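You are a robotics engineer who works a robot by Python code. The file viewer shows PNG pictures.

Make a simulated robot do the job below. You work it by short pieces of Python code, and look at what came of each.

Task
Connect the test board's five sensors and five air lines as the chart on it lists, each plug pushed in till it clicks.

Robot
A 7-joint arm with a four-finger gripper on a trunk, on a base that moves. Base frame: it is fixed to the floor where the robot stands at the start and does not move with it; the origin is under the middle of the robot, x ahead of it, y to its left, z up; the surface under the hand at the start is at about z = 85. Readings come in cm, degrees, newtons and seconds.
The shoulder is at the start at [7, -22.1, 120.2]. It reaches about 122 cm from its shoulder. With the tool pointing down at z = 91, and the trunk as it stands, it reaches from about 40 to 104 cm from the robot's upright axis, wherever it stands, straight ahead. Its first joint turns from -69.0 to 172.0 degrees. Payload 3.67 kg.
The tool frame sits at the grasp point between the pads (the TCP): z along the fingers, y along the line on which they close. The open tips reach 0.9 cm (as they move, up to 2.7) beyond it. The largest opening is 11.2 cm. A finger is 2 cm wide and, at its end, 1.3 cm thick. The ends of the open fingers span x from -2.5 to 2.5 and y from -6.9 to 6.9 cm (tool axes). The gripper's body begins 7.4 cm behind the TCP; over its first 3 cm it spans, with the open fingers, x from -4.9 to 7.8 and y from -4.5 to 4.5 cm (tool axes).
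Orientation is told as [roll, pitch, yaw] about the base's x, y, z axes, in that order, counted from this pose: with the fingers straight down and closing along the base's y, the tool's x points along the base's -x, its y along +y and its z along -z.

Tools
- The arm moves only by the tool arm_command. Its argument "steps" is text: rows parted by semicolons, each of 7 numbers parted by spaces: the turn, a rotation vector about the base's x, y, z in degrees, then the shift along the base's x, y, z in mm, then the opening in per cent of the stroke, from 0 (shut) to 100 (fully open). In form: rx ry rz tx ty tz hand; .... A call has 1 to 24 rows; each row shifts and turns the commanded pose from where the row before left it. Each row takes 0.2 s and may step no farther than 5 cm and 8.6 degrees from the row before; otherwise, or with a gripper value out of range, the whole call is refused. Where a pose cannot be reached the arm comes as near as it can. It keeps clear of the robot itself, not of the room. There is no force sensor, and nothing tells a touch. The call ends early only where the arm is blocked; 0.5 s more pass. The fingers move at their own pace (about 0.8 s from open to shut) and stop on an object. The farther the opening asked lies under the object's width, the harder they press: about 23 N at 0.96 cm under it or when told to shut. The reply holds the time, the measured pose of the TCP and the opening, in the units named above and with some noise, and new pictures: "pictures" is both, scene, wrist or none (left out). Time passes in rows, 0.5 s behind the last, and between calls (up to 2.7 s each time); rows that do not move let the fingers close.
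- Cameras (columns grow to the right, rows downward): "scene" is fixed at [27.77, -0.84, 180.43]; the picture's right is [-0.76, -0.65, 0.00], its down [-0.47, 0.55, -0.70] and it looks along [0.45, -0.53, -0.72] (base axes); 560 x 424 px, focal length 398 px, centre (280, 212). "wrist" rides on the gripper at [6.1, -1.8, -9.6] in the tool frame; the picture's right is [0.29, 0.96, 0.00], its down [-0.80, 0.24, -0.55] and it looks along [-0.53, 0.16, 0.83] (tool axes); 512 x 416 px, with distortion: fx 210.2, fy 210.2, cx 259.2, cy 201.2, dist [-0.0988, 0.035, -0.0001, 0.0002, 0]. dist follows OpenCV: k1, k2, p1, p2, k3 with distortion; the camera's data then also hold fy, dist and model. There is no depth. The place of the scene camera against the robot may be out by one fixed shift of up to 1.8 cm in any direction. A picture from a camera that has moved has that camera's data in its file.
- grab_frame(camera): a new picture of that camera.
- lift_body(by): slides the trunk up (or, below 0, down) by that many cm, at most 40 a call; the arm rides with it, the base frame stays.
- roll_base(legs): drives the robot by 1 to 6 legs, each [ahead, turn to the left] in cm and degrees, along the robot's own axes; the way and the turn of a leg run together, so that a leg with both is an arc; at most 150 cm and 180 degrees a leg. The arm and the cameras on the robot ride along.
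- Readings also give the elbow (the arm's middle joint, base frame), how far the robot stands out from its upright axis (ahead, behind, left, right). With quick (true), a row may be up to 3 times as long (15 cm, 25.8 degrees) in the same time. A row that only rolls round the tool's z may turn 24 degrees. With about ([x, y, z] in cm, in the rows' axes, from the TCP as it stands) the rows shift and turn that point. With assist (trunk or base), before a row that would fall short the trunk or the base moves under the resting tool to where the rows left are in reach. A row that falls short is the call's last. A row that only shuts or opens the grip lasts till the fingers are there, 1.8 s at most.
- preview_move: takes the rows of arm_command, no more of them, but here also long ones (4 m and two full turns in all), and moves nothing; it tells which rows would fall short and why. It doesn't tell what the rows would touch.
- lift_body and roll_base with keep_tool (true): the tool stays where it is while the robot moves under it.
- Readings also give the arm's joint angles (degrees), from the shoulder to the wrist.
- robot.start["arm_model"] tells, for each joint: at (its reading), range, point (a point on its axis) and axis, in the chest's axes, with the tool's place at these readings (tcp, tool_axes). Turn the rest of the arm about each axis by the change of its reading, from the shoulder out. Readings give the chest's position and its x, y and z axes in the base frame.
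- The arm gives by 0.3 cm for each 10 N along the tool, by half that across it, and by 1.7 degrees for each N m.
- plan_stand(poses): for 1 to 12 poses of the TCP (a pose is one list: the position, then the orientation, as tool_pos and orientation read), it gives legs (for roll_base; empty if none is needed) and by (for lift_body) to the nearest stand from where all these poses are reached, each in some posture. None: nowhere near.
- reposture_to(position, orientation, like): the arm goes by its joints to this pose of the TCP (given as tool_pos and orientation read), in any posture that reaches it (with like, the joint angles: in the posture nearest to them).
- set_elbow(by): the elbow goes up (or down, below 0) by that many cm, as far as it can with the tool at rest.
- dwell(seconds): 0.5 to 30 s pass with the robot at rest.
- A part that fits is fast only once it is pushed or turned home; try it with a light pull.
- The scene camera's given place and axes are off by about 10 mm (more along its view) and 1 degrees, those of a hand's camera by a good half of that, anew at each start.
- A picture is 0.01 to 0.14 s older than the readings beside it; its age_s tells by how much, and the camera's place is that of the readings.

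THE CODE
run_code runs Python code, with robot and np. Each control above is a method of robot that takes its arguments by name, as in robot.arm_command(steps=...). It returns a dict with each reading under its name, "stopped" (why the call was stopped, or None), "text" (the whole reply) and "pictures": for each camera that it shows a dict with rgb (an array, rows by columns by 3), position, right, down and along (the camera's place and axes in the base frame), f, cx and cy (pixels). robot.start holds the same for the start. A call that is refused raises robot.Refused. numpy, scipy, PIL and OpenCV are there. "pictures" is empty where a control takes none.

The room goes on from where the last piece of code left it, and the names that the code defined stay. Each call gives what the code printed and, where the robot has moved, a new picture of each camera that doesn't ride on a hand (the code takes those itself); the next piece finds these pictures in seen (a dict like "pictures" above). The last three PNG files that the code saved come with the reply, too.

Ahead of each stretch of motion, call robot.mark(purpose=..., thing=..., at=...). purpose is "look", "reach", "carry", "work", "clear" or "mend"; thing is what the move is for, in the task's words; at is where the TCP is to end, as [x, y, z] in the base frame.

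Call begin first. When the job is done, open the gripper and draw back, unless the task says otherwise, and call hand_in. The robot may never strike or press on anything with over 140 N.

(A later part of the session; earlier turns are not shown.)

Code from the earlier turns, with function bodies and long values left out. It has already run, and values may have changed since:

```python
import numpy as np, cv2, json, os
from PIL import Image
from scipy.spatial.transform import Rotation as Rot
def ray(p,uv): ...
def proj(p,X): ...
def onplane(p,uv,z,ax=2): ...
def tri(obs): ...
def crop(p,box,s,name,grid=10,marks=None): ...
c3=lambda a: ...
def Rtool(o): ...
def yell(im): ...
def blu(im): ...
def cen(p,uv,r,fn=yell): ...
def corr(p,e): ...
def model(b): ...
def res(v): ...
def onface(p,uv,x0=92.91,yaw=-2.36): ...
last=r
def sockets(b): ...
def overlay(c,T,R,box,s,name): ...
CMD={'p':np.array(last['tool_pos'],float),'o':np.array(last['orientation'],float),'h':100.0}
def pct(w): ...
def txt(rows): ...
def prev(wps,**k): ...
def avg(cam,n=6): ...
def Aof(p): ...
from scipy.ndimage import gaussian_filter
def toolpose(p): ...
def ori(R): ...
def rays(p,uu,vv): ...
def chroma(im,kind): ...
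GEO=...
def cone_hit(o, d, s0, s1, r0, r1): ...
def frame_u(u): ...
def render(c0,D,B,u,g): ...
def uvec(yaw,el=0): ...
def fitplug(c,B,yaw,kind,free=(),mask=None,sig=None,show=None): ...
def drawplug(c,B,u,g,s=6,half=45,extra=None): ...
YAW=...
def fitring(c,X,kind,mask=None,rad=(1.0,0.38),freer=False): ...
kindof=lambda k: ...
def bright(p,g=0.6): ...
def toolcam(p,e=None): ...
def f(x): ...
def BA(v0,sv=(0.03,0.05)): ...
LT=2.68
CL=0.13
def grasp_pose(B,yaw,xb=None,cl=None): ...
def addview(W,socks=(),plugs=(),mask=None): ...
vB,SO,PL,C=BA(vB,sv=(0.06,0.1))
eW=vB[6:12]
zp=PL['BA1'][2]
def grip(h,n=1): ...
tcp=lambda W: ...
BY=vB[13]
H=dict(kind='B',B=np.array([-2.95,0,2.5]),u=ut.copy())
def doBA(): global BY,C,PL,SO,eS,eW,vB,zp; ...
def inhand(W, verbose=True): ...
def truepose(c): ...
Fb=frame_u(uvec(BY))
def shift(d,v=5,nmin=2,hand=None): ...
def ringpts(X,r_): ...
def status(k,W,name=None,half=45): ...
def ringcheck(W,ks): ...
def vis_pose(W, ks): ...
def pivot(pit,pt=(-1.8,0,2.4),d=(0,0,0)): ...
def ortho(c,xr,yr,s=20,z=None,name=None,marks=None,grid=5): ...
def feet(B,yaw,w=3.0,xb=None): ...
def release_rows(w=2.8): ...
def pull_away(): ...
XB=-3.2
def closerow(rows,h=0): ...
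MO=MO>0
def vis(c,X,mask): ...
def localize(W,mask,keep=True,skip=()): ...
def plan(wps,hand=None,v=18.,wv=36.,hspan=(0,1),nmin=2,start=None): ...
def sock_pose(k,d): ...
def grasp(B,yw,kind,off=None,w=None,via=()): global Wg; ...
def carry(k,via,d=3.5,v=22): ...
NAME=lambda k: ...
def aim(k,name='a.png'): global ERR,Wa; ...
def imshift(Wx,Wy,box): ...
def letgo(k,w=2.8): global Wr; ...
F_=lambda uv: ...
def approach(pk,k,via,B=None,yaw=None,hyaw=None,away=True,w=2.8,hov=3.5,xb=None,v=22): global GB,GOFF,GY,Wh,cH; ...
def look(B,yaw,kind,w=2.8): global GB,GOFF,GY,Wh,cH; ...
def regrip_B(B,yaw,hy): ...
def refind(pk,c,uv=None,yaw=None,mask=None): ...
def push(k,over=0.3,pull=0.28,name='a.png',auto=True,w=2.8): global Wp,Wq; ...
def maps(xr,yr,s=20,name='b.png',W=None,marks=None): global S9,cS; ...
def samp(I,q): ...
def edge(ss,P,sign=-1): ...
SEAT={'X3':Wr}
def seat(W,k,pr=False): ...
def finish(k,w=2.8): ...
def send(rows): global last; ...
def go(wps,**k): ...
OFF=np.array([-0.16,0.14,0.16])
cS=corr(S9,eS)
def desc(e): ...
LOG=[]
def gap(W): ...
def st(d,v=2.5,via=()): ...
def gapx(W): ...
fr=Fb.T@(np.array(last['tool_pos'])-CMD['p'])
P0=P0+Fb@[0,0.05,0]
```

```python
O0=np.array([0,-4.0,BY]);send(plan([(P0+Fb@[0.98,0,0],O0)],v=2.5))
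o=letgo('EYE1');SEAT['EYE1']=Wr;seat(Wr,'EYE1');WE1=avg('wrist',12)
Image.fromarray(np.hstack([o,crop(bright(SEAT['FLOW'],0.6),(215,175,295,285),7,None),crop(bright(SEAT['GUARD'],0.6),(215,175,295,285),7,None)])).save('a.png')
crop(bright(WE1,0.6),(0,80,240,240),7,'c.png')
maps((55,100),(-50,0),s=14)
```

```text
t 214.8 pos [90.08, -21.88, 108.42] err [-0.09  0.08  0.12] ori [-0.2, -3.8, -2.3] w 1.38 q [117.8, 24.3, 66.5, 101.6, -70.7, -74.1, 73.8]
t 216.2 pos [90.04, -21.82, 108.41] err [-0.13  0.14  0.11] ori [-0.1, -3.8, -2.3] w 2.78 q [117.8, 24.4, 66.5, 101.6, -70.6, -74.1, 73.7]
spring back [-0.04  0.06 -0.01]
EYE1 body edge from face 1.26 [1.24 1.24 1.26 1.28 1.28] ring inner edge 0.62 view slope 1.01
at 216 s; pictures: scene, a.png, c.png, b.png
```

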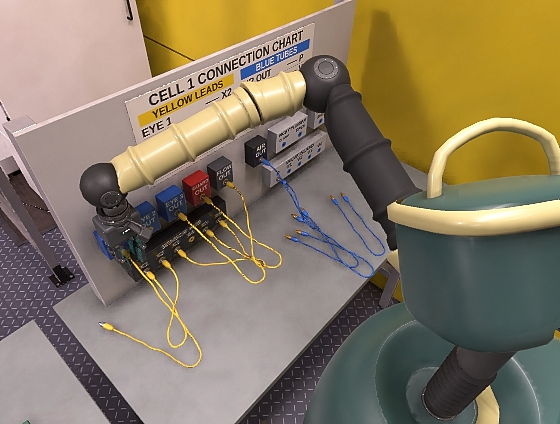

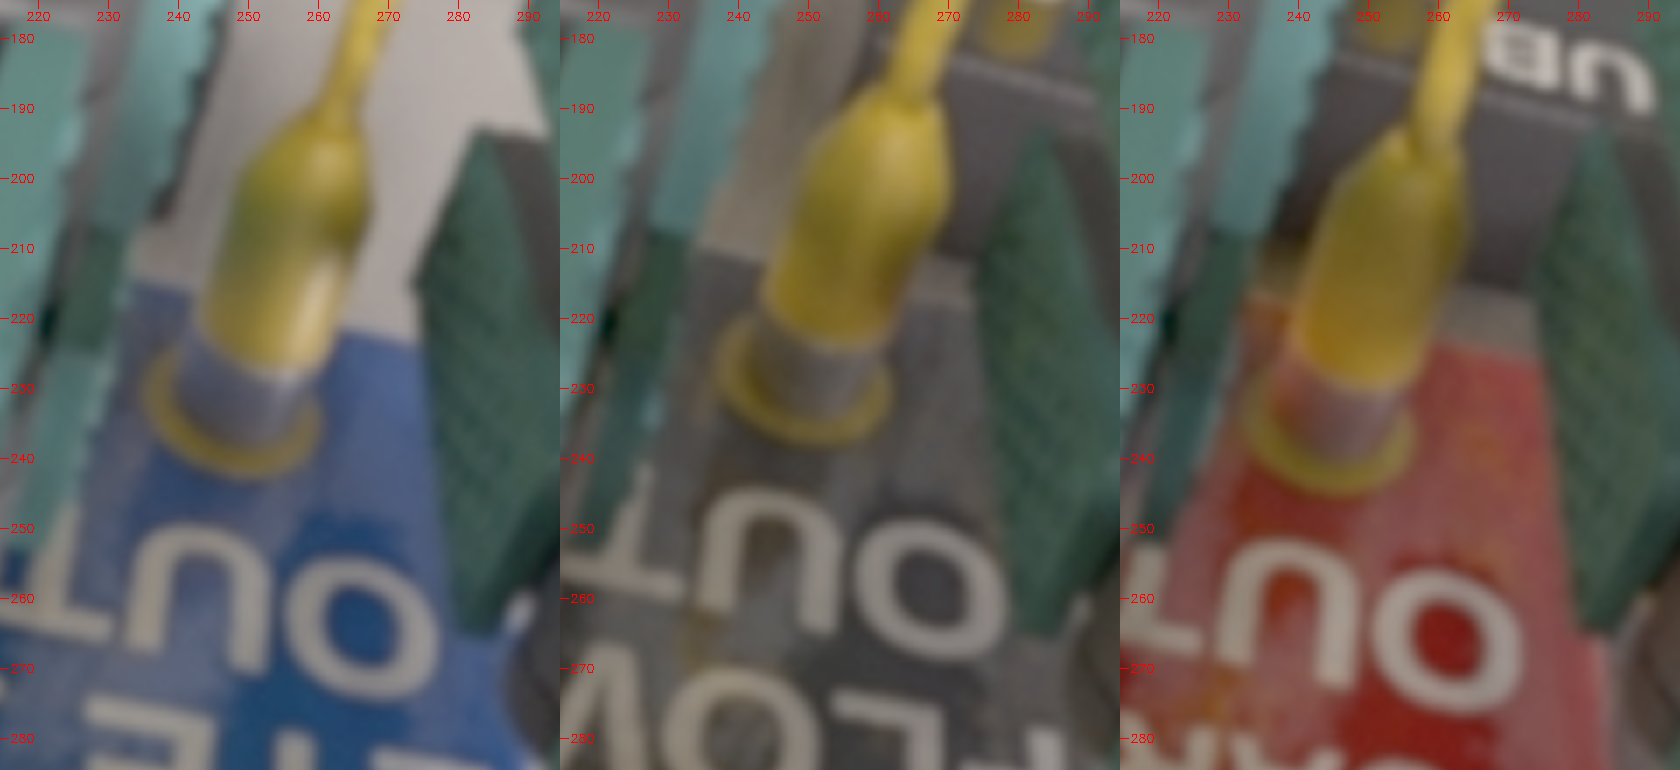

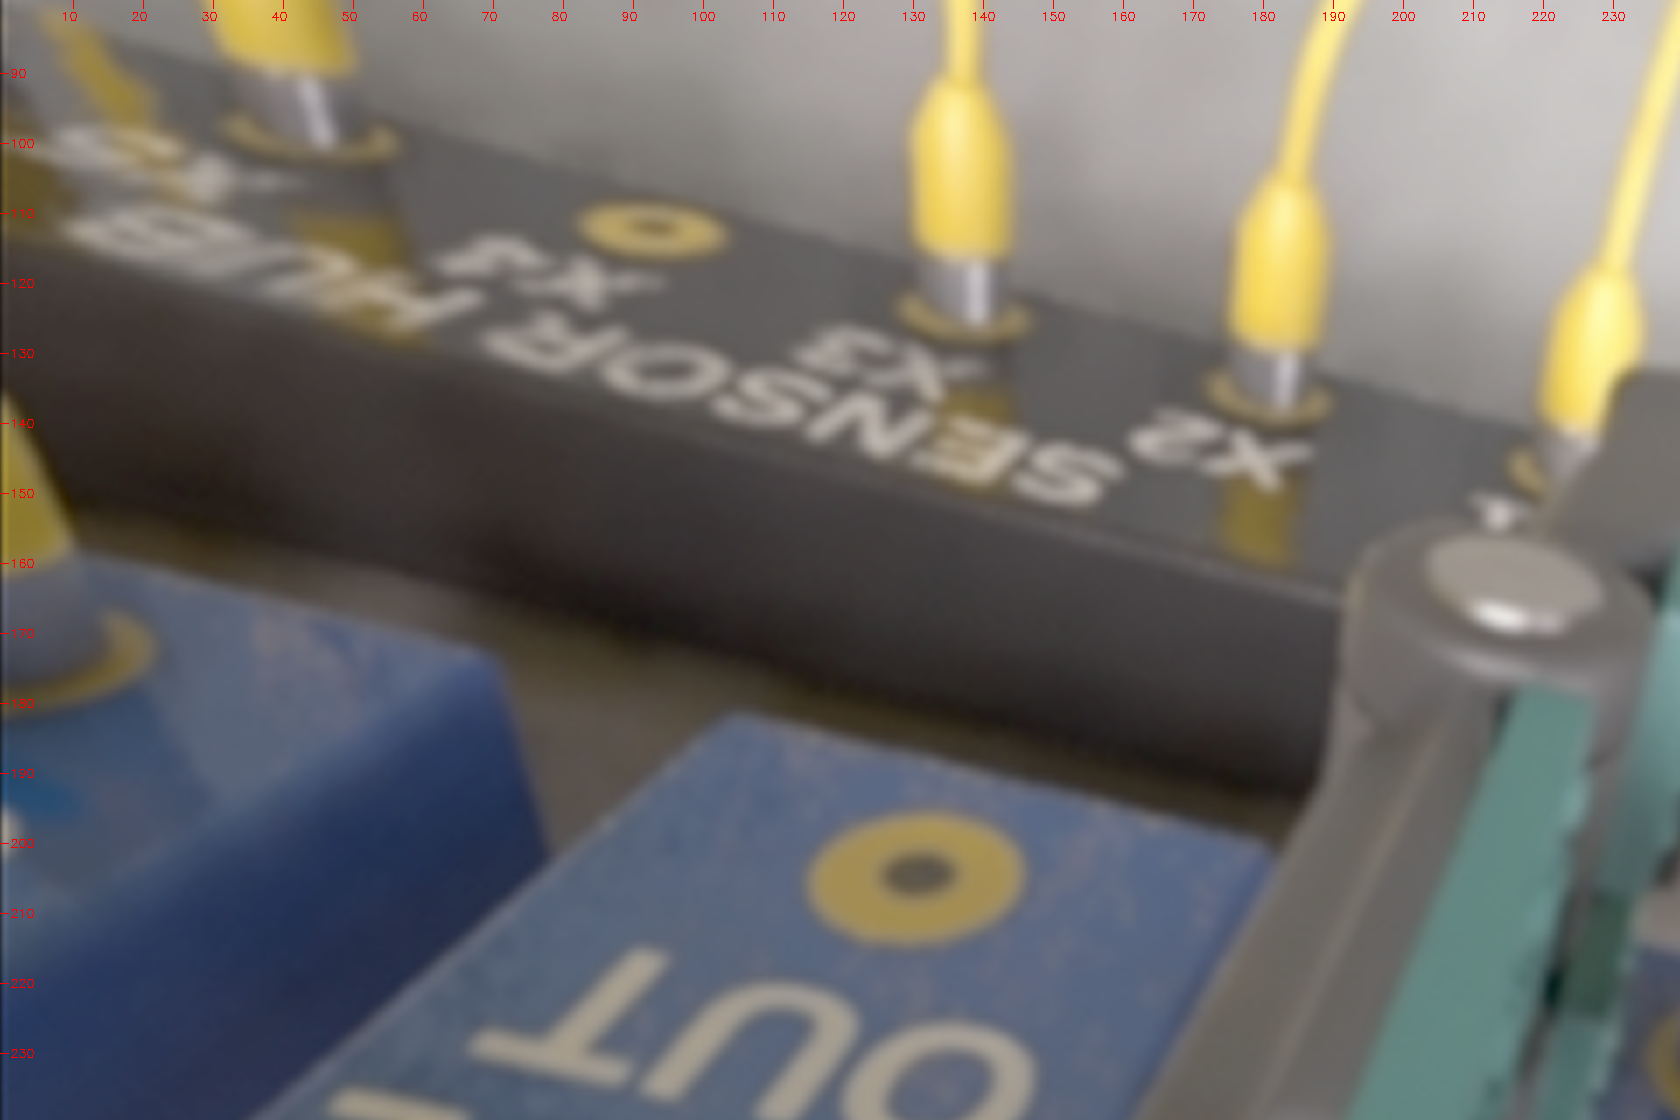

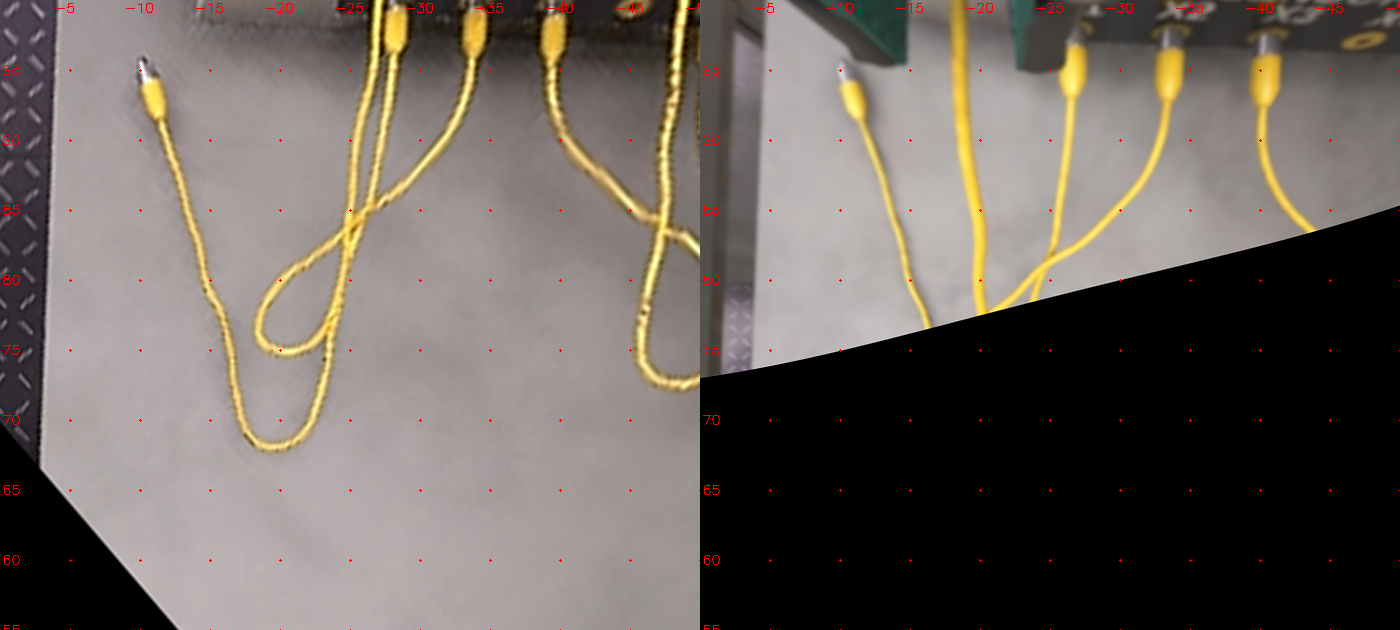

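```python
def seat_top(W,k,pr=True):
    # ring and body edges sampled along the axial direction; robust to small height offsets when the view is steep
    c=corr(W,eW);im=W['rgb'].astype(np.float32);I=yell(im) if kindof(k)=='Y' else blu(im);X=SO[k].copy();n=Fb[:,0]
    d=c['position']-X;a0=np.degrees(np.arctan2(d@Fb[:,1],d[2]));dirn=lambda a:np.cos(np.radians(a))*Fb[:,2]+np.sin(np.radians(a))*Fb[:,1]
    side=dirn(a0+90)
    # lateral centre from the body
    ls=np.linspace(-1.3,1.3,53);P=np.mean([samp(I,proj(c,X-s*n+np.outer(ls,side))) for s in(1.7,2.0,2.3)],0);P=np.clip(P-0.3*P.max(),0,None);X=X+side*(P@ls/P.sum())
    out=[];prof=[]
    for a in(-35,-20,-7,7,20,35):
        ss=np.linspace(-0.8,0.6,57);P=samp(I,proj(c,X+0.85*dirn(a0+a)-np.outer(ss,n)));P=gaussian_filter(P,1);i=np.argmax(P[:48]);w=np.clip(P-(0.5*P[i]+0.5*P.min()),0,None)*(np.abs(ss-ss[i])<0.4);r=(w*ss).sum()/w.sum()
        s2=np.linspace(0.5,2.0,61);P2=samp(I,proj(c,X+0.71*dirn(a0+a)-np.outer(s2,n)));e=edge(s2,P2,1)
        s3=np.linspace(3.0,4.8,61);P3=samp(I,proj(c,X+0.55*dirn(a0+90)*np.sign(a)-np.outer(s3,n)));e3=edge(s3,P3,-1)
        out.append((e-r,e3-r))
    out=np.array(out)
    if pr: print(k,'body edge - ring %.2f'%np.median(out[:,0]),out[:,0].round(2),'tail - ring %.2f'%np.mean(out[:,1]),'slope %.1f'%(np.hypot(d@Fb[:,1],d[2])/abs(d@n)))
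    return np.median(out[:,0])
for nm,W in(('E1',WE1),('aim',Wa)):
    print(nm)
    for k in('X2','X3','X5'): seat_top(W,k)
for nm in SEAT:
    W=SEAT[nm];c=corr(W,eW);print('view',nm)
    for k in('X1','X2','X3','X5','X6','EYE3','GUARD','FLOW'):
        q=proj(c,[SO[k],SO[k]-3.5*Fb[:,0]])
        if (q>8).all() and (q[:,0]<500).all() and all(MO[int(v),int(u)] for u,v in q if v<416) and (SO[k]-c['position'])@c['along']>5:
            try: seat_top(W,k)
            except Exception as e: print(k,'fail')
```

```text
E1
X2 body edge - ring 1.14 [1.1  1.14 1.15 1.17 1.16 1.12] tail - ring 3.20 slope 2.3
X3 body edge - ring 1.22 [1.17 1.21 1.22 1.25 1.24 1.19] tail - ring 3.25 slope 2.4
X5 body edge - ring 1.16 [1.12 1.16 1.17 1.21 1.15 1.12] tail - ring 3.28 slope 3.0
aim
X2 body edge - ring 1.16 [1.09 1.14 1.17 1.2  1.2  1.14] tail - ring 3.23 slope 1.6
X3 body edge - ring 1.25 [1.2  1.23 1.26 1.3  1.28 1.21] tail - ring 3.29 slope 1.7
X5 body edge - ring 1.19 [1.15 1.21 1.2  1.21 1.17 1.1 ] tail - ring 3.17 slope 2.1
view X3
X3 body edge - ring 1.25 [1.13 1.18 1.23 1.27 1.28 1.29] tail - ring 3.27 slope 0.9
X5 body edge - ring 1.19 [1.2  1.19 1.2  1.18 1.15 1.11] tail - ring 3.27 slope 1.2
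view EYE3
X1 body edge - ring 1.38 [1.09 1.26 1.8  1.13 1.51 1.63] tail - ring 3.83 slope 2.5
X3 body edge - ring 1.08 [0.48 0.61 0.9  1.25 1.27 1.26] tail - ring 3.40 slope 2.2
X5 body edge - ring 1.18 [1.13 1.17 1.19 1.21 1.19 1.14] tail - ring 3.26 slope 2.2
X6 body edge - ring 1.19 [1.16 1.18 1.2  1.22 1.2  1.13] tail - ring 3.25 slope 2.3
EYE3 body edge - ring 1.21 [1.17 1.22 1.21 1.21 1.21 1.23] tail - ring 3.29 slope 1.0
GUARD body edge - ring 1.08 [1.16 1.07 1.01 1.38 1.1  0.57] tail - ring 3.50 slope 1.1
view GUARD
X1 body edge - ring 1.59 [1.23 1.55 1.63 1.29 1.74 1.65] tail - ring 3.68 slope 2.9
X2 body edge - ring 1.68 [1.73 1.7  1.65 2.37 0.93 0.36] tail - ring 3.73 slope 2.6
X5 body edge - ring 1.22 [1.23 1.25 1.26 1.22 1.15 1.11] tail - ring 3.36 slope 2.1
GUARD body edge - ring 1.28 [1.17 1.22 1.26 1.31 1.32 1.3 ] tail - ring 3.40 slope 1.0
FLOW body edge - ring 0.75 [0.64 0.75 0.75 0.62 1.5  1.3 ] tail - ring 3.53 slope 1.1
view FLOW
X1 body edge - ring 1.23 [1.22 1.5  1.33 1.25 0.9  1.1 ] tail - ring 3.97 slope 3.7
X2 body edge - ring 1.13 [1.16 1.68 1.17 1.11 1.   0.92] tail - ring 3.40 slope 3.4
X3 body edge - ring 0.98 [1.16 0.79 0.45 0.3  1.35 1.86] tail - ring 3.41 slope 3.0
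X6 body edge - ring 1.16 [0.94 1.05 1.13 1.19 1.2  1.24] tail - ring 4.10 slope 2.3
EYE3 body edge - ring 1.07 [1.02 1.06 1.07 1.09 1.1  1.07] tail - ring 3.17 slope 2.1
FLOW body edge - ring 1.07 [0.97 0.99 1.06 1.1  1.09 1.08] tail - ring 3.17 slope 1.1
view X2
X2 body edge - ring 1.13 [1.04 1.09 1.14 1.15 1.14 1.13] tail - ring 3.25 slope 1.0
view X1
X1 body edge - ring 1.25 [1.24 1.26 1.28 1.26 1.23 1.18] tail - ring 3.29 slope 0.9
X3 body edge - ring 1.24 [1.24 1.28 1.28 1.25 1.21 1.2 ] tail - ring 3.31 slope 1.2
view X1b
X1 body edge - ring 1.20 [1.1  1.14 1.18 1.22 1.23 1.22] tail - ring 3.29 slope 1.0
X3 body edge - ring 1.23 [1.21 1.24 1.25 1.24 1.23 1.21] tail - ring 3.36 slope 1.2
view EYE1
X2 body edge - ring 1.14 [1.09 1.14 1.15 1.17 1.17 1.12] tail - ring 3.18 slope 2.3
X3 body edge - ring 1.22 [1.17 1.21 1.22 1.26 1.24 1.18] tail - ring 3.24 slope 2.4
X5 body edge - ring 1.16 [1.13 1.17 1.17 1.2  1.15 1.12] tail - ring 3.29 slope 3.0
at 216 s; pictures: none, as the robot has not moved
```

```python
print(LT,CL)
def lean(roll,pit,yaw=None):
    return (Rot.from_euler('z',BY if yaw is None else yaw,degrees=True)*Rot.from_euler('x',roll,degrees=True)*Rot.from_euler('y',-pit,degrees=True)).as_euler('xyz',degrees=True)
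def gpose(Q,roll,pit,up=0,zt=2.15):
    o=lean(roll,pit);return (np.array(Q,float)-Rtool(o)@np.array([XB,0,zt+up])-OFF,o)
Q=SO['X3']-1.17*Fb[:,0]
wps=[pull_away(),gpose([90.8,-28.0,109.6],-6,6),gpose([90.8,-33.0,102.3],-17,8),gpose(Q-0.5*Fb[:,0],-21,8,3.5),gpose(Q,-21,8,1.2)]
for w in wps: print(w[0].round(1),w[1].round(1))
robot.mark(purpose='reach',thing=NAME('X3'),at=gpose(Q,-21,8)[0].round(1).tolist())
go(wps,v=16,wv=36)
W1=avg('wrist',6);c=localize(W1,MO);print('OFF now',(truepose(c)[0]-CMD['p']).round(2))
T,R=truepose(c);print('plug B in tool',(R.T@(Q-T)).round(2))
c2=dict(c);c2['rgb']=bright(W1,0.7)
o=drawplug(c2,Q,Fb[:,0],GEO['Y'],s=7,half=62,extra=[ringpts(SO['X3'],0.99)])
Image.fromarray(np.hstack([o,cv2.resize(W1['rgb'],(int(512*o.shape[0]/416),o.shape[0]),interpolation=cv2.INTER_CUBIC)])).save('b.png')
S9=avg('scene');crop(S9,(100,170,280,340),6,'c.png')
```

```text
2.68 0.13
[ 88.7 -21.9 111.8] [ 0.  -4.  -2.2]
[ 87.6 -27.8 111.2] [-6.  -6.  -1.6]
[ 87.5 -32.5 103.8] [-17.2  -7.6   0.2]
[ 88.6 -34.4  98.1] [-21.2  -7.5   0.7]
[ 89.4 -35.3  95.9] [-21.2  -7.5   0.7]
t 218.9 pos [89.13, -35.39, 95.87] err [-0.23 -0.13 -0.07] ori [-21.2, -7.4, 0.6] w 2.78 q [116.6, 25.7, 52.2, 108.7, -86.4, -78.2, 77.5]
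no landmarks
OFF now [-0.21 -0.11  0.07]
plug B in tool [-3.27  0.19  3.17]
at 219 s; pictures: scene, b.png, c.png
```

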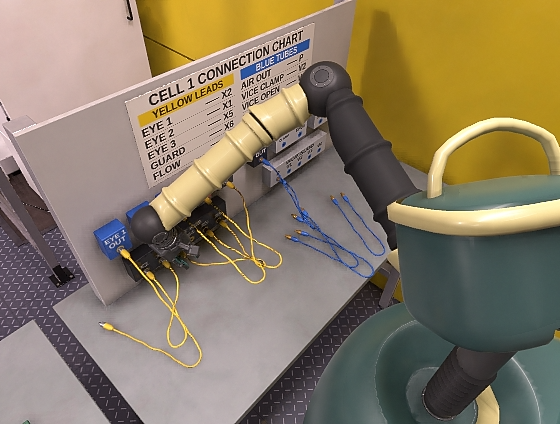

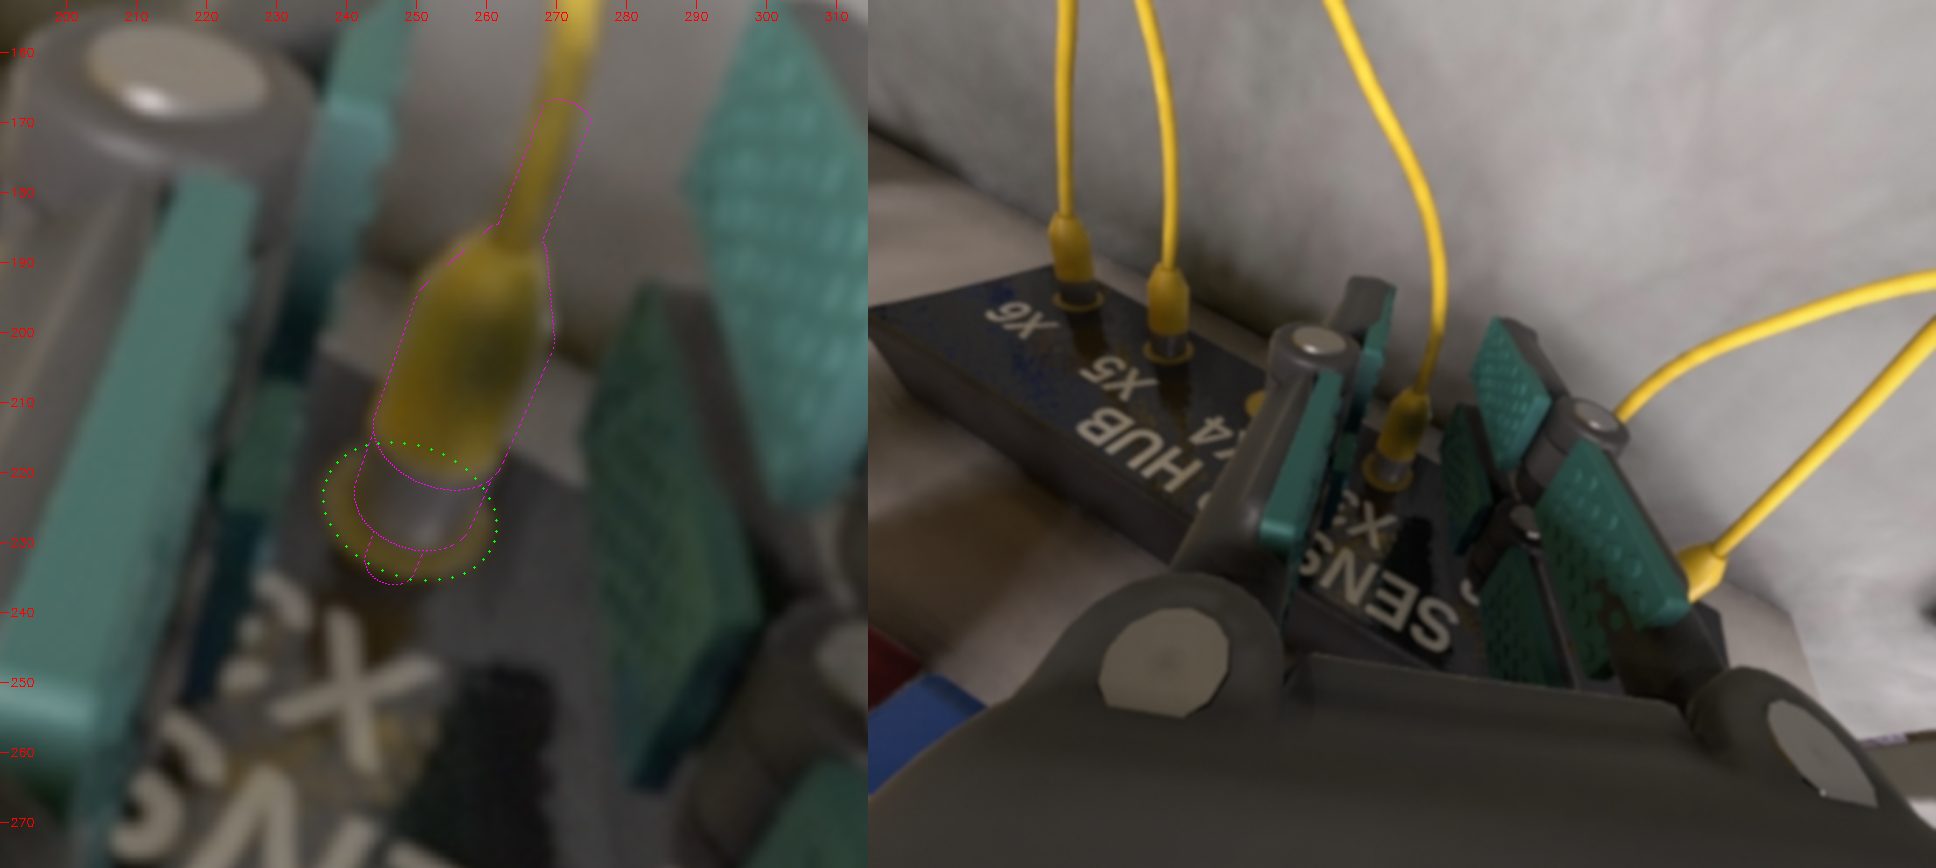

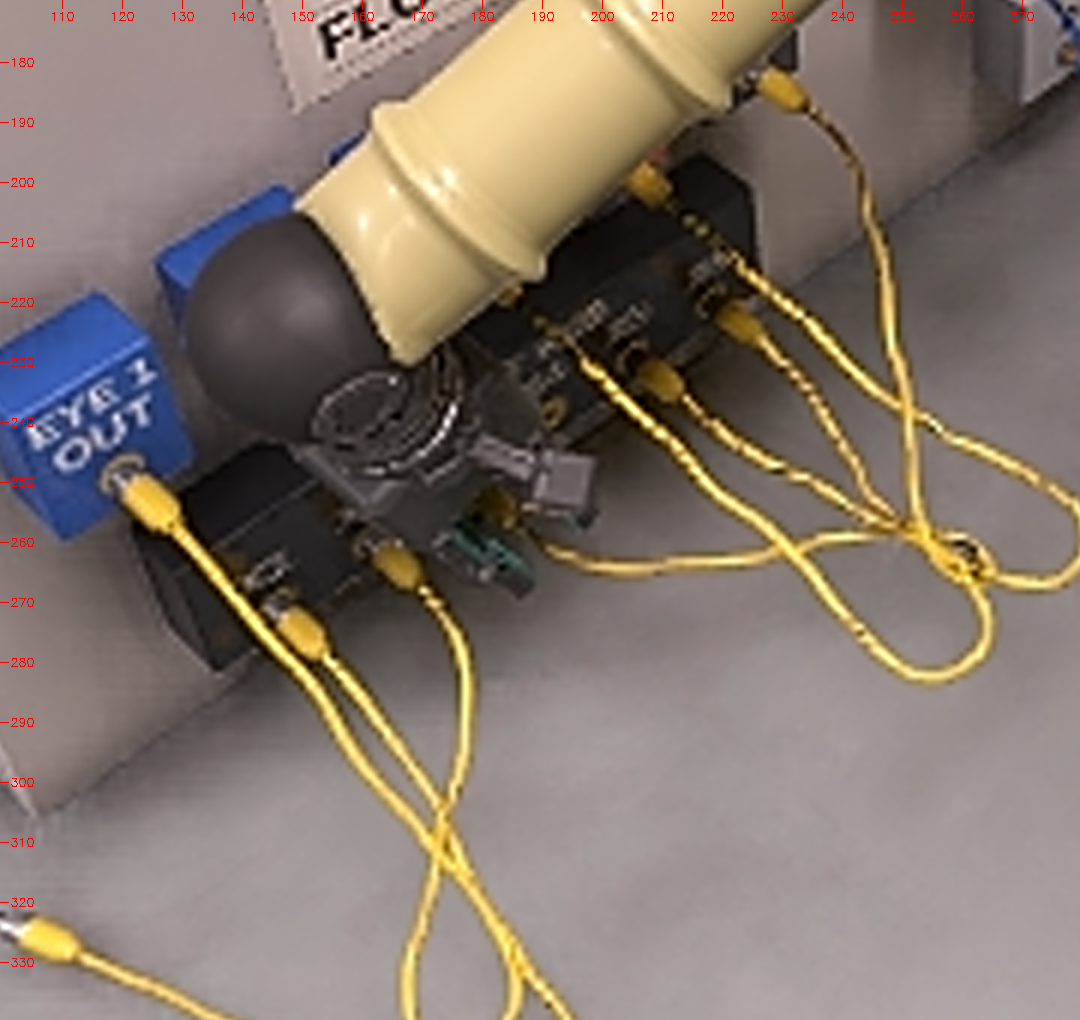

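```python
R=Rtool(CMD['o']);o=CMD['o'].copy()
send(closerow(plan([(CMD['p']+R@np.array([0.05,0.12,0.95]),o)],v=6)))
robot.mark(purpose='work',thing=NAME('X3'),at=(CMD['p']+0.1*Fb[:,0]).round(1).tolist())
H.update(kind='Y',B=np.array([XB,0,2.2]),u=R.T@Fb[:,0])
Wc0=avg('wrist',8);r0=np.array(last['tool_pos']);s0=inhand(Wc0);pN=CMD['p'].copy()
def rep(tag):
    W=avg('wrist',8);print(tag,'hand moved',(Fb.T@(np.array(last['tool_pos'])-r0)).round(2),'slid',round(inhand(W,False)-s0,3),'face px',imshift(Wc0,W,(240,248,263,274)),'gap',gapx(W),'was',gapx(Wc0));return W
send(plan([(pN+0.36*Fb[:,0],lean(-21,8.45))],v=2.5));Wc1=rep('0.36')
send(plan([(pN+0.58*Fb[:,0],lean(-21,8.65))],v=2.5));Wc2=rep('0.58')
Image.fromarray(np.hstack([crop(bright(W,0.6),(225,195,275,285),7,None) for W in(Wc0,Wc1,Wc2)])).save('a.png')
```

```text
t 220.0 pos [89.35, -35.59, 94.99] err [-0.08 -0.1  -0.03] ori [-21.0, -7.3, 0.6] w 1.42 q [116.1, 25.6, 51.6, 108.4, -86.9, -77.6, 77.5]
edge shift along axis -0.162 step 0.41
t 220.8 pos [89.37, -35.5, 95.1] err [-0.42  0.01  0.08] ori [-21.3, -7.4, 0.1] w 1.42 q [116.1, 25.3, 51.5, 108.1, -86.7, -77.6, 77.8]
0.36 hand moved [0.02 0.09 0.11] slid -0.029 face px [-0.69 -0.6 ] gap 16.65 was 16.49
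t 221.3 pos [89.39, -35.56, 95.08] err [-0.62 -0.05  0.06] ori [-21.4, -7.4, 0.3] w 1.42 q [116.1, 25.2, 51.4, 108.1, -86.7, -77.7, 77.7]
0.58 hand moved [0.04 0.03 0.09] slid -0.047 face px [-0.89 -2.22] gap 15.09 was 16.49
at 221 s; pictures: scene, a.png
```

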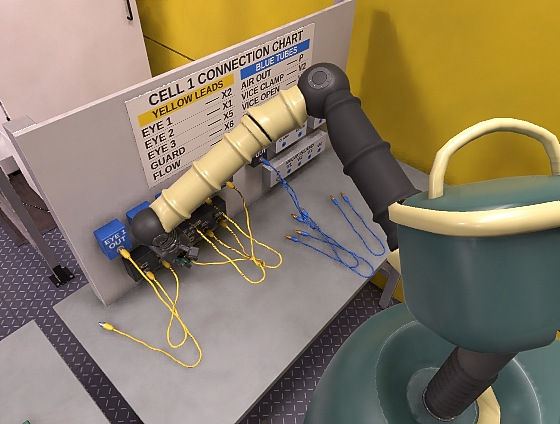

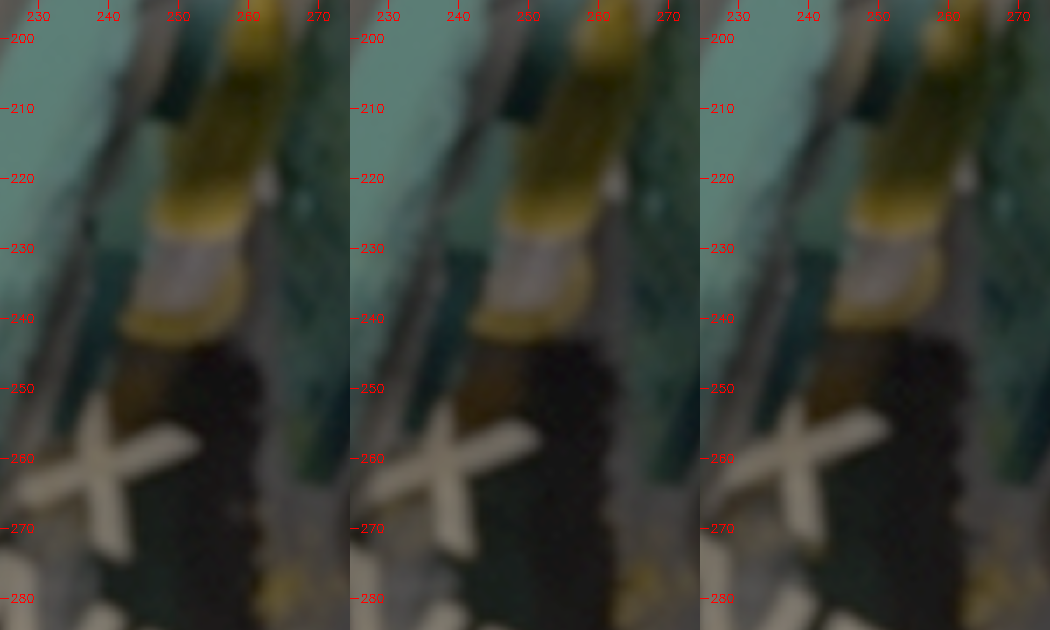

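```python
send(plan([(pN+0.72*Fb[:,0],lean(-21,8.7))],v=2.5));Wc3=rep('0.72')
send(plan([(pN-0.12*Fb[:,0],lean(-21,7.7))],v=2.5));Wc4=rep('-0.12')
Image.fromarray(np.hstack([crop(bright(W,0.6),(225,195,275,285),7,None) for W in(Wc0,Wc2,Wc3,Wc4)])).save('a.png')
```

```text
t 221.9 pos [89.52, -35.57, 95.15] err [-0.63 -0.05  0.13] ori [-21.4, -7.4, 0.4] w 1.42 q [116.1, 25.2, 51.4, 107.9, -86.7, -77.6, 77.5]
0.72 hand moved [0.17 0.03 0.16] slid -0.144 face px [-0.33 -3.41] gap 15.1 was 16.49
t 222.5 pos [89.5, -35.57, 95.13] err [ 0.19 -0.08  0.11] ori [-21.5, -7.8, 0.5] w 1.42 q [115.9, 25.6, 51.8, 108.5, -87.4, -77.9, 78.2]
-0.12 hand moved [0.15 0.03 0.14] slid -0.139 face px [-0.38 -3.35] gap 15.02 was 16.49
at 223 s; pictures: scene, a.png
```

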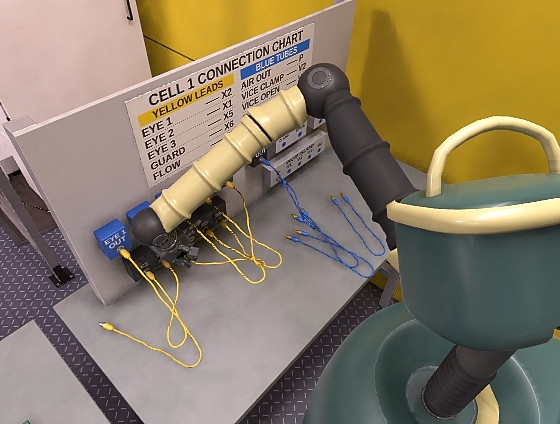

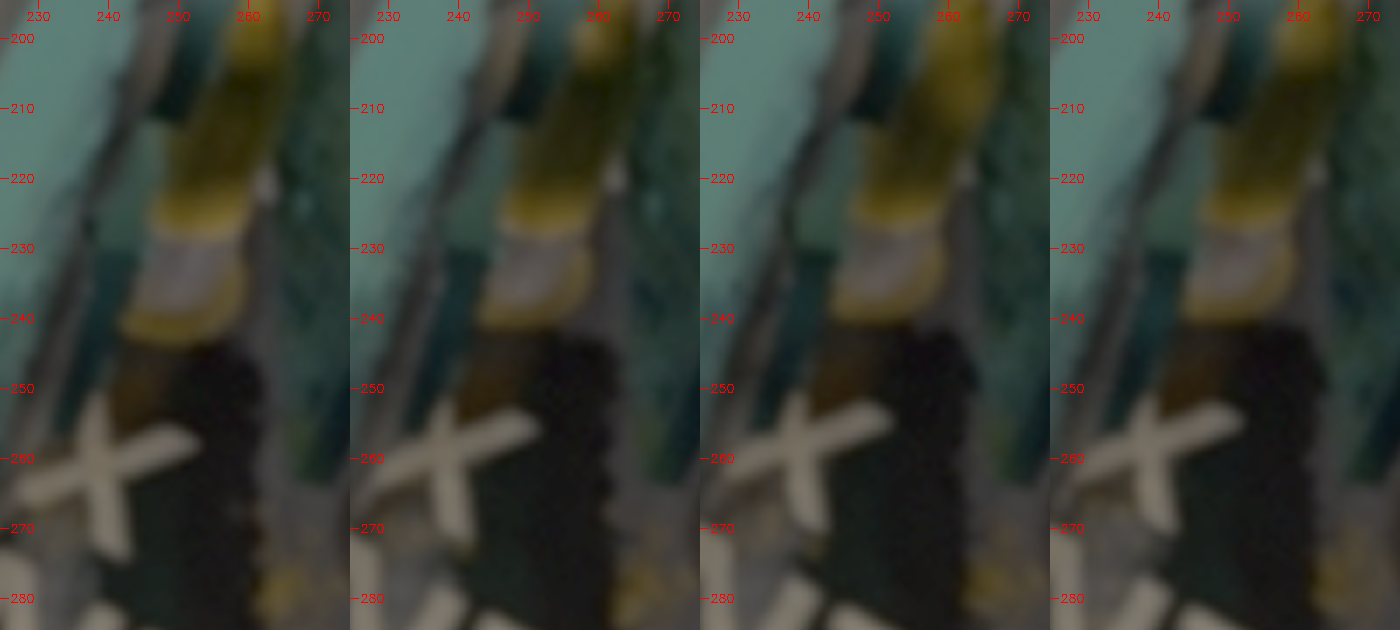

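```python
send(plan([(pN+0.2*Fb[:,0],lean(-21,8))],v=2.5))
robot.mark(purpose='clear',thing='plug in socket X3',at=gpose(Q-0.5*Fb[:,0],-21,8,3.5)[0].round(1).tolist())
send(release_rows(2.8));SEAT['X3b']=Wr=avg('wrist',6);seat(Wr,'X3')
for k in('X3','X5','X6'): seat_top(Wr,k);seat_top(W1,k)
PL['YA2']=np.array([92.7,-10.7,zp]);YAW['YA2']=17
B,yw=refind('YA2',cS)
via=[gpose(Q-0.7*Fb[:,0],-21,8,3.5),gpose([90.6,-32.5,103],-16,8),gpose([90.4,-27.0,110.6],-5,6),(np.array([87.8,-17.0,112.0]),np.array([0,-4,4.])),(np.array([89.3,-11.8,103.0]),np.array([0,-4,yw-2]))]
approach('YA2','EYE2',via,B=B,yaw=yw,away=False,v=24)
```

```text
t 223.4 pos [89.5, -35.57, 95.14] err [-0.13 -0.07  0.12] ori [-21.3, -7.5, 0.5] w 1.42 q [115.9, 25.5, 51.8, 108.2, -87.2, -77.9, 77.9]
t 224.1 pos [89.39, -35.51, 95.14] err [-0.24 -0.01  0.12] ori [-21.3, -7.5, 0.5] w 2.76 q [115.9, 25.5, 51.8, 108.4, -87.2, -77.9, 78.0]
X3 body edge from face 1.14 [1.14 1.13 1.16 1.14 1.12] ring inner edge 0.66 view slope 0.88
X3 body edge - ring 1.10 [1.01 1.08 1.11 1.11 1.11 1.09] tail - ring 3.23 slope 0.9
X3 body edge - ring 1.26 [1.14 1.2  1.25 1.27 1.29 1.27] tail - ring 3.42 slope 0.9
X5 body edge - ring 1.15 [1.17 1.18 1.16 1.15 1.13 1.07] tail - ring 3.24 slope 1.4
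X5 body edge - ring 1.15 [1.14 1.17 1.17 1.16 1.12 1.07] tail - ring 3.25 slope 1.4
X6 body edge - ring 1.15 [1.14 1.17 1.17 1.17 1.13 1.08] tail - ring 3.20 slope 1.7
X6 body edge - ring 1.15 [1.16 1.16 1.16 1.14 1.12 1.08] tail - ring 3.23 slope 1.7
YA2 [ 93.8  -10.69  85.61] 18.5 0.13
t 227.3 pos [90.88, -11.61, 91.22] err [ 0.11  0.29 -0.01] ori [-0.2, -3.9, 18.2] w 2.76 q [104.7, 12.9, 63.6, 94.3, -79.9, -64.8, 60.0]
no landmarks
plug [ 93.71 -10.69  85.61] moved [-0.09 -0.01  0.  ] yaw 18.2 fit 0.053 GOFF [-0.09  0.19  0.14]
at 227 s; pictures: scene, b.png
```

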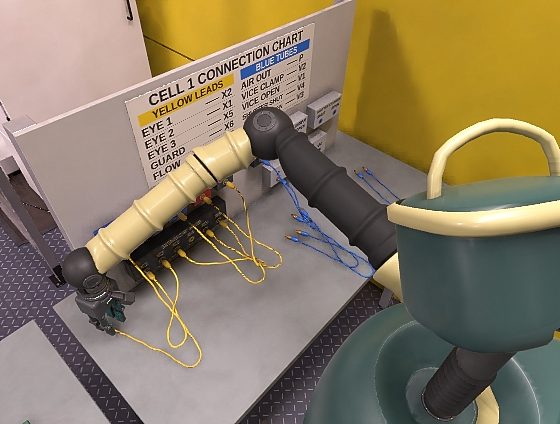

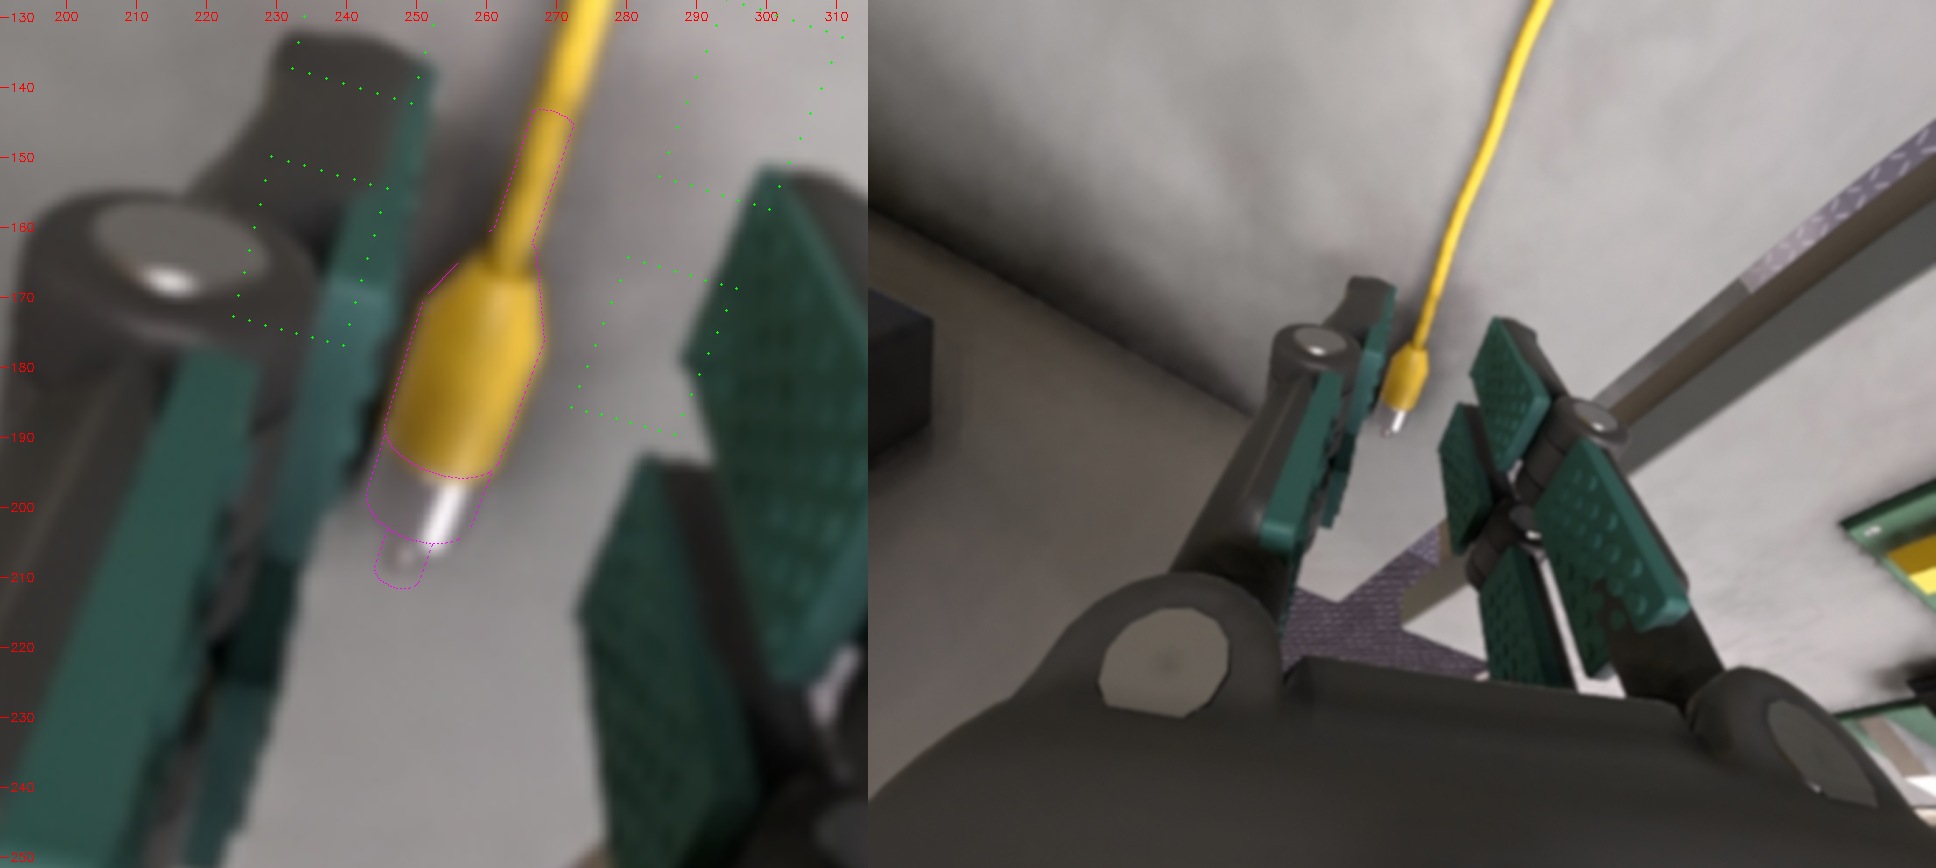

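```python
def push(k,over=0.58,pull=0.22,name='a.png',auto=True,w=2.8):
    global Wp,Wq,P0,O0
    robot.mark(purpose='work',thing=NAME(k),at=sock_pose(k,-1.1)[0].round(1).tolist())
    p0=CMD['p'].copy();o=CMD['o'].copy();r0=np.array(last['tool_pos']);lp=1.08 if kindof(k)=='B' else 1.0;P0=p0+Fb@ERR;O0=o
    rows=plan([(p0+Fb@[ERR[0]*0.5,ERR[1],ERR[2]],o),(P0+Fb@[0.3,0,0],o),(P0+Fb@[lp+over,0,0],o+[0,-0.6,0])],v=4.5)
    send(rows);Wp=avg('wrist',6);r1=np.array(last['tool_pos']);s1=inhand(Wp,False);s0=inhand(Wa,False);depth=(Fb.T@(r1-r0))[0]-ERR[0]+s1-s0
    lag=(Fb.T@((CMD['p']-p0)-(r1-r0)));gp=gapx(Wp);print('pin depth',round(depth,2),'lag',lag.round(2),'slid',round(s1-s0,2),'gap',gp)
    ok=depth>lp-0.2 and gp<GAPMAX[kindof(k)];Wq=Wp;ims=[]
    if ok:
        send(plan([(CMD['p']-Fb[:,0]*(0.5*(float(np.clip(lag[0],0.3,0.55))+0.52)+pull),o+[0,0.25,0])],v=2.5));Wq=avg('wrist',6);r2=np.array(last['tool_pos']);s2=inhand(Wq,False);d=imshift(Wp,Wq,(240,246,263,272))
        print('under pull: hand moved',(Fb.T@(r2-r1)).round(2),'plug slid',round(s2-s1,2),'face moved px',d,'gap',gapx(Wq));ok=abs(d[1])<0.55 and abs(s2-s1)<0.06
        if ok and auto: ims=[letgo(k,w)];print('on release face moved px',imshift(Wq,Wr,(243,246,263,272)))
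    Image.fromarray(np.hstack([crop(bright(W,0.6),(215,175,295,285),7,None) for W in(Wp,Wq)]+ims)).save(name);print('HOLDS' if ok else 'NOT SURE');return ok
GAPMAX={'Y':16.6,'B':0}
grasp(GB,GY,'Y',off=GOFF)
carry('EYE2',[(np.array([88.3,-12.0,101.0]),np.array([0,-4,12.])),(np.array([85.3,-17.5,111.2]),np.array([0,-4,3.])),(np.array([84.6,-25.5,111.8]),None)],v=22)
if finish('EYE2'):
    for k in('EYE2','X3','X5','X6'): seat_top(Wr,k)
maps((55,100),(-60,0),s=12)
```

```text
t 228.6 pos [90.62, -11.78, 87.96] err [0.02 0.16 0.21] ori [0.1, -4.1, 18.2] w 1.39 q [102.8, 12.6, 62.2, 94.4, -82.4, -62.5, 61.3]
edge shift along axis 0.007 step 0.35
t 231.5 pos [85.12, -30.15, 108.61] err [-0.21  0.08  0.07] ori [-0.1, -3.9, -2.5] w 1.39 q [121.0, 34.6, 64.7, 112.5, -72.7, -74.0, 74.5]
marks ['EYE2', 'X4'] rms 0.18 fix [-0.04  0.07 -0.05] true-CMD [-0.11  0.11  0.08] [-0.03 -0.02 -0.18]
edge shift along axis -0.008 step 0.47
ring fit [-0.   -0.    0.01] 3.8 socket - tip [3.45 0.05 0.09]
t 233.8 pos [89.55, -30.31, 108.76] err [-0.81  0.06  0.13] ori [0.1, -3.8, -2.2] w 1.39 q [119.5, 32.8, 64.3, 106.0, -71.8, -74.5, 69.5]
pin depth 1.0 lag [ 0.6   0.04 -0.06] slid 0.02 gap 14.94
t 234.4 pos [89.55, -30.31, 108.78] err [-0.06  0.03  0.15] ori [0.0, -4.0, -2.1] w 1.39 q [119.0, 33.2, 65.1, 106.4, -72.5, -74.9, 69.9]
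under pull: hand moved [0.   0.   0.02] plug slid -0.02 face moved px [ 0.13 -0.31] gap 15.06
t 235.7 pos [89.59, -30.11, 108.83] err [-0.02  0.23  0.2 ] ori [0.0, -3.8, -2.3] w 2.8 q [119.1, 33.2, 65.0, 106.6, -72.5, -74.8, 70.1]
spring back [0.03 0.2  0.05]
on release face moved px [-1.55  1.17]
HOLDS
EYE2 body edge from face 1.12 [1.13 1.12 1.13 1.11 1.1 ] ring inner edge 0.63 view slope 1.02
EYE2 body edge - ring 1.05 [1.08 1.05 1.05 1.04 1.03 1.02] tail - ring 3.27 slope 1.0
X3 body edge - ring 1.16 [1.09 1.16 1.18 1.17 1.17 1.07] tail - ring 3.29 slope 2.2
X5 body edge - ring 1.49 [1.22 1.76 1.8  1.8  1.16 0.48] tail - ring 4.41 slope 2.5
X6 body edge - ring 1.16 [1.13 1.16 1.17 1.19 1.17 1.12] tail - ring 3.26 slope 2.8
at 236 s; pictures: scene, c.png, a.png, b.png
```

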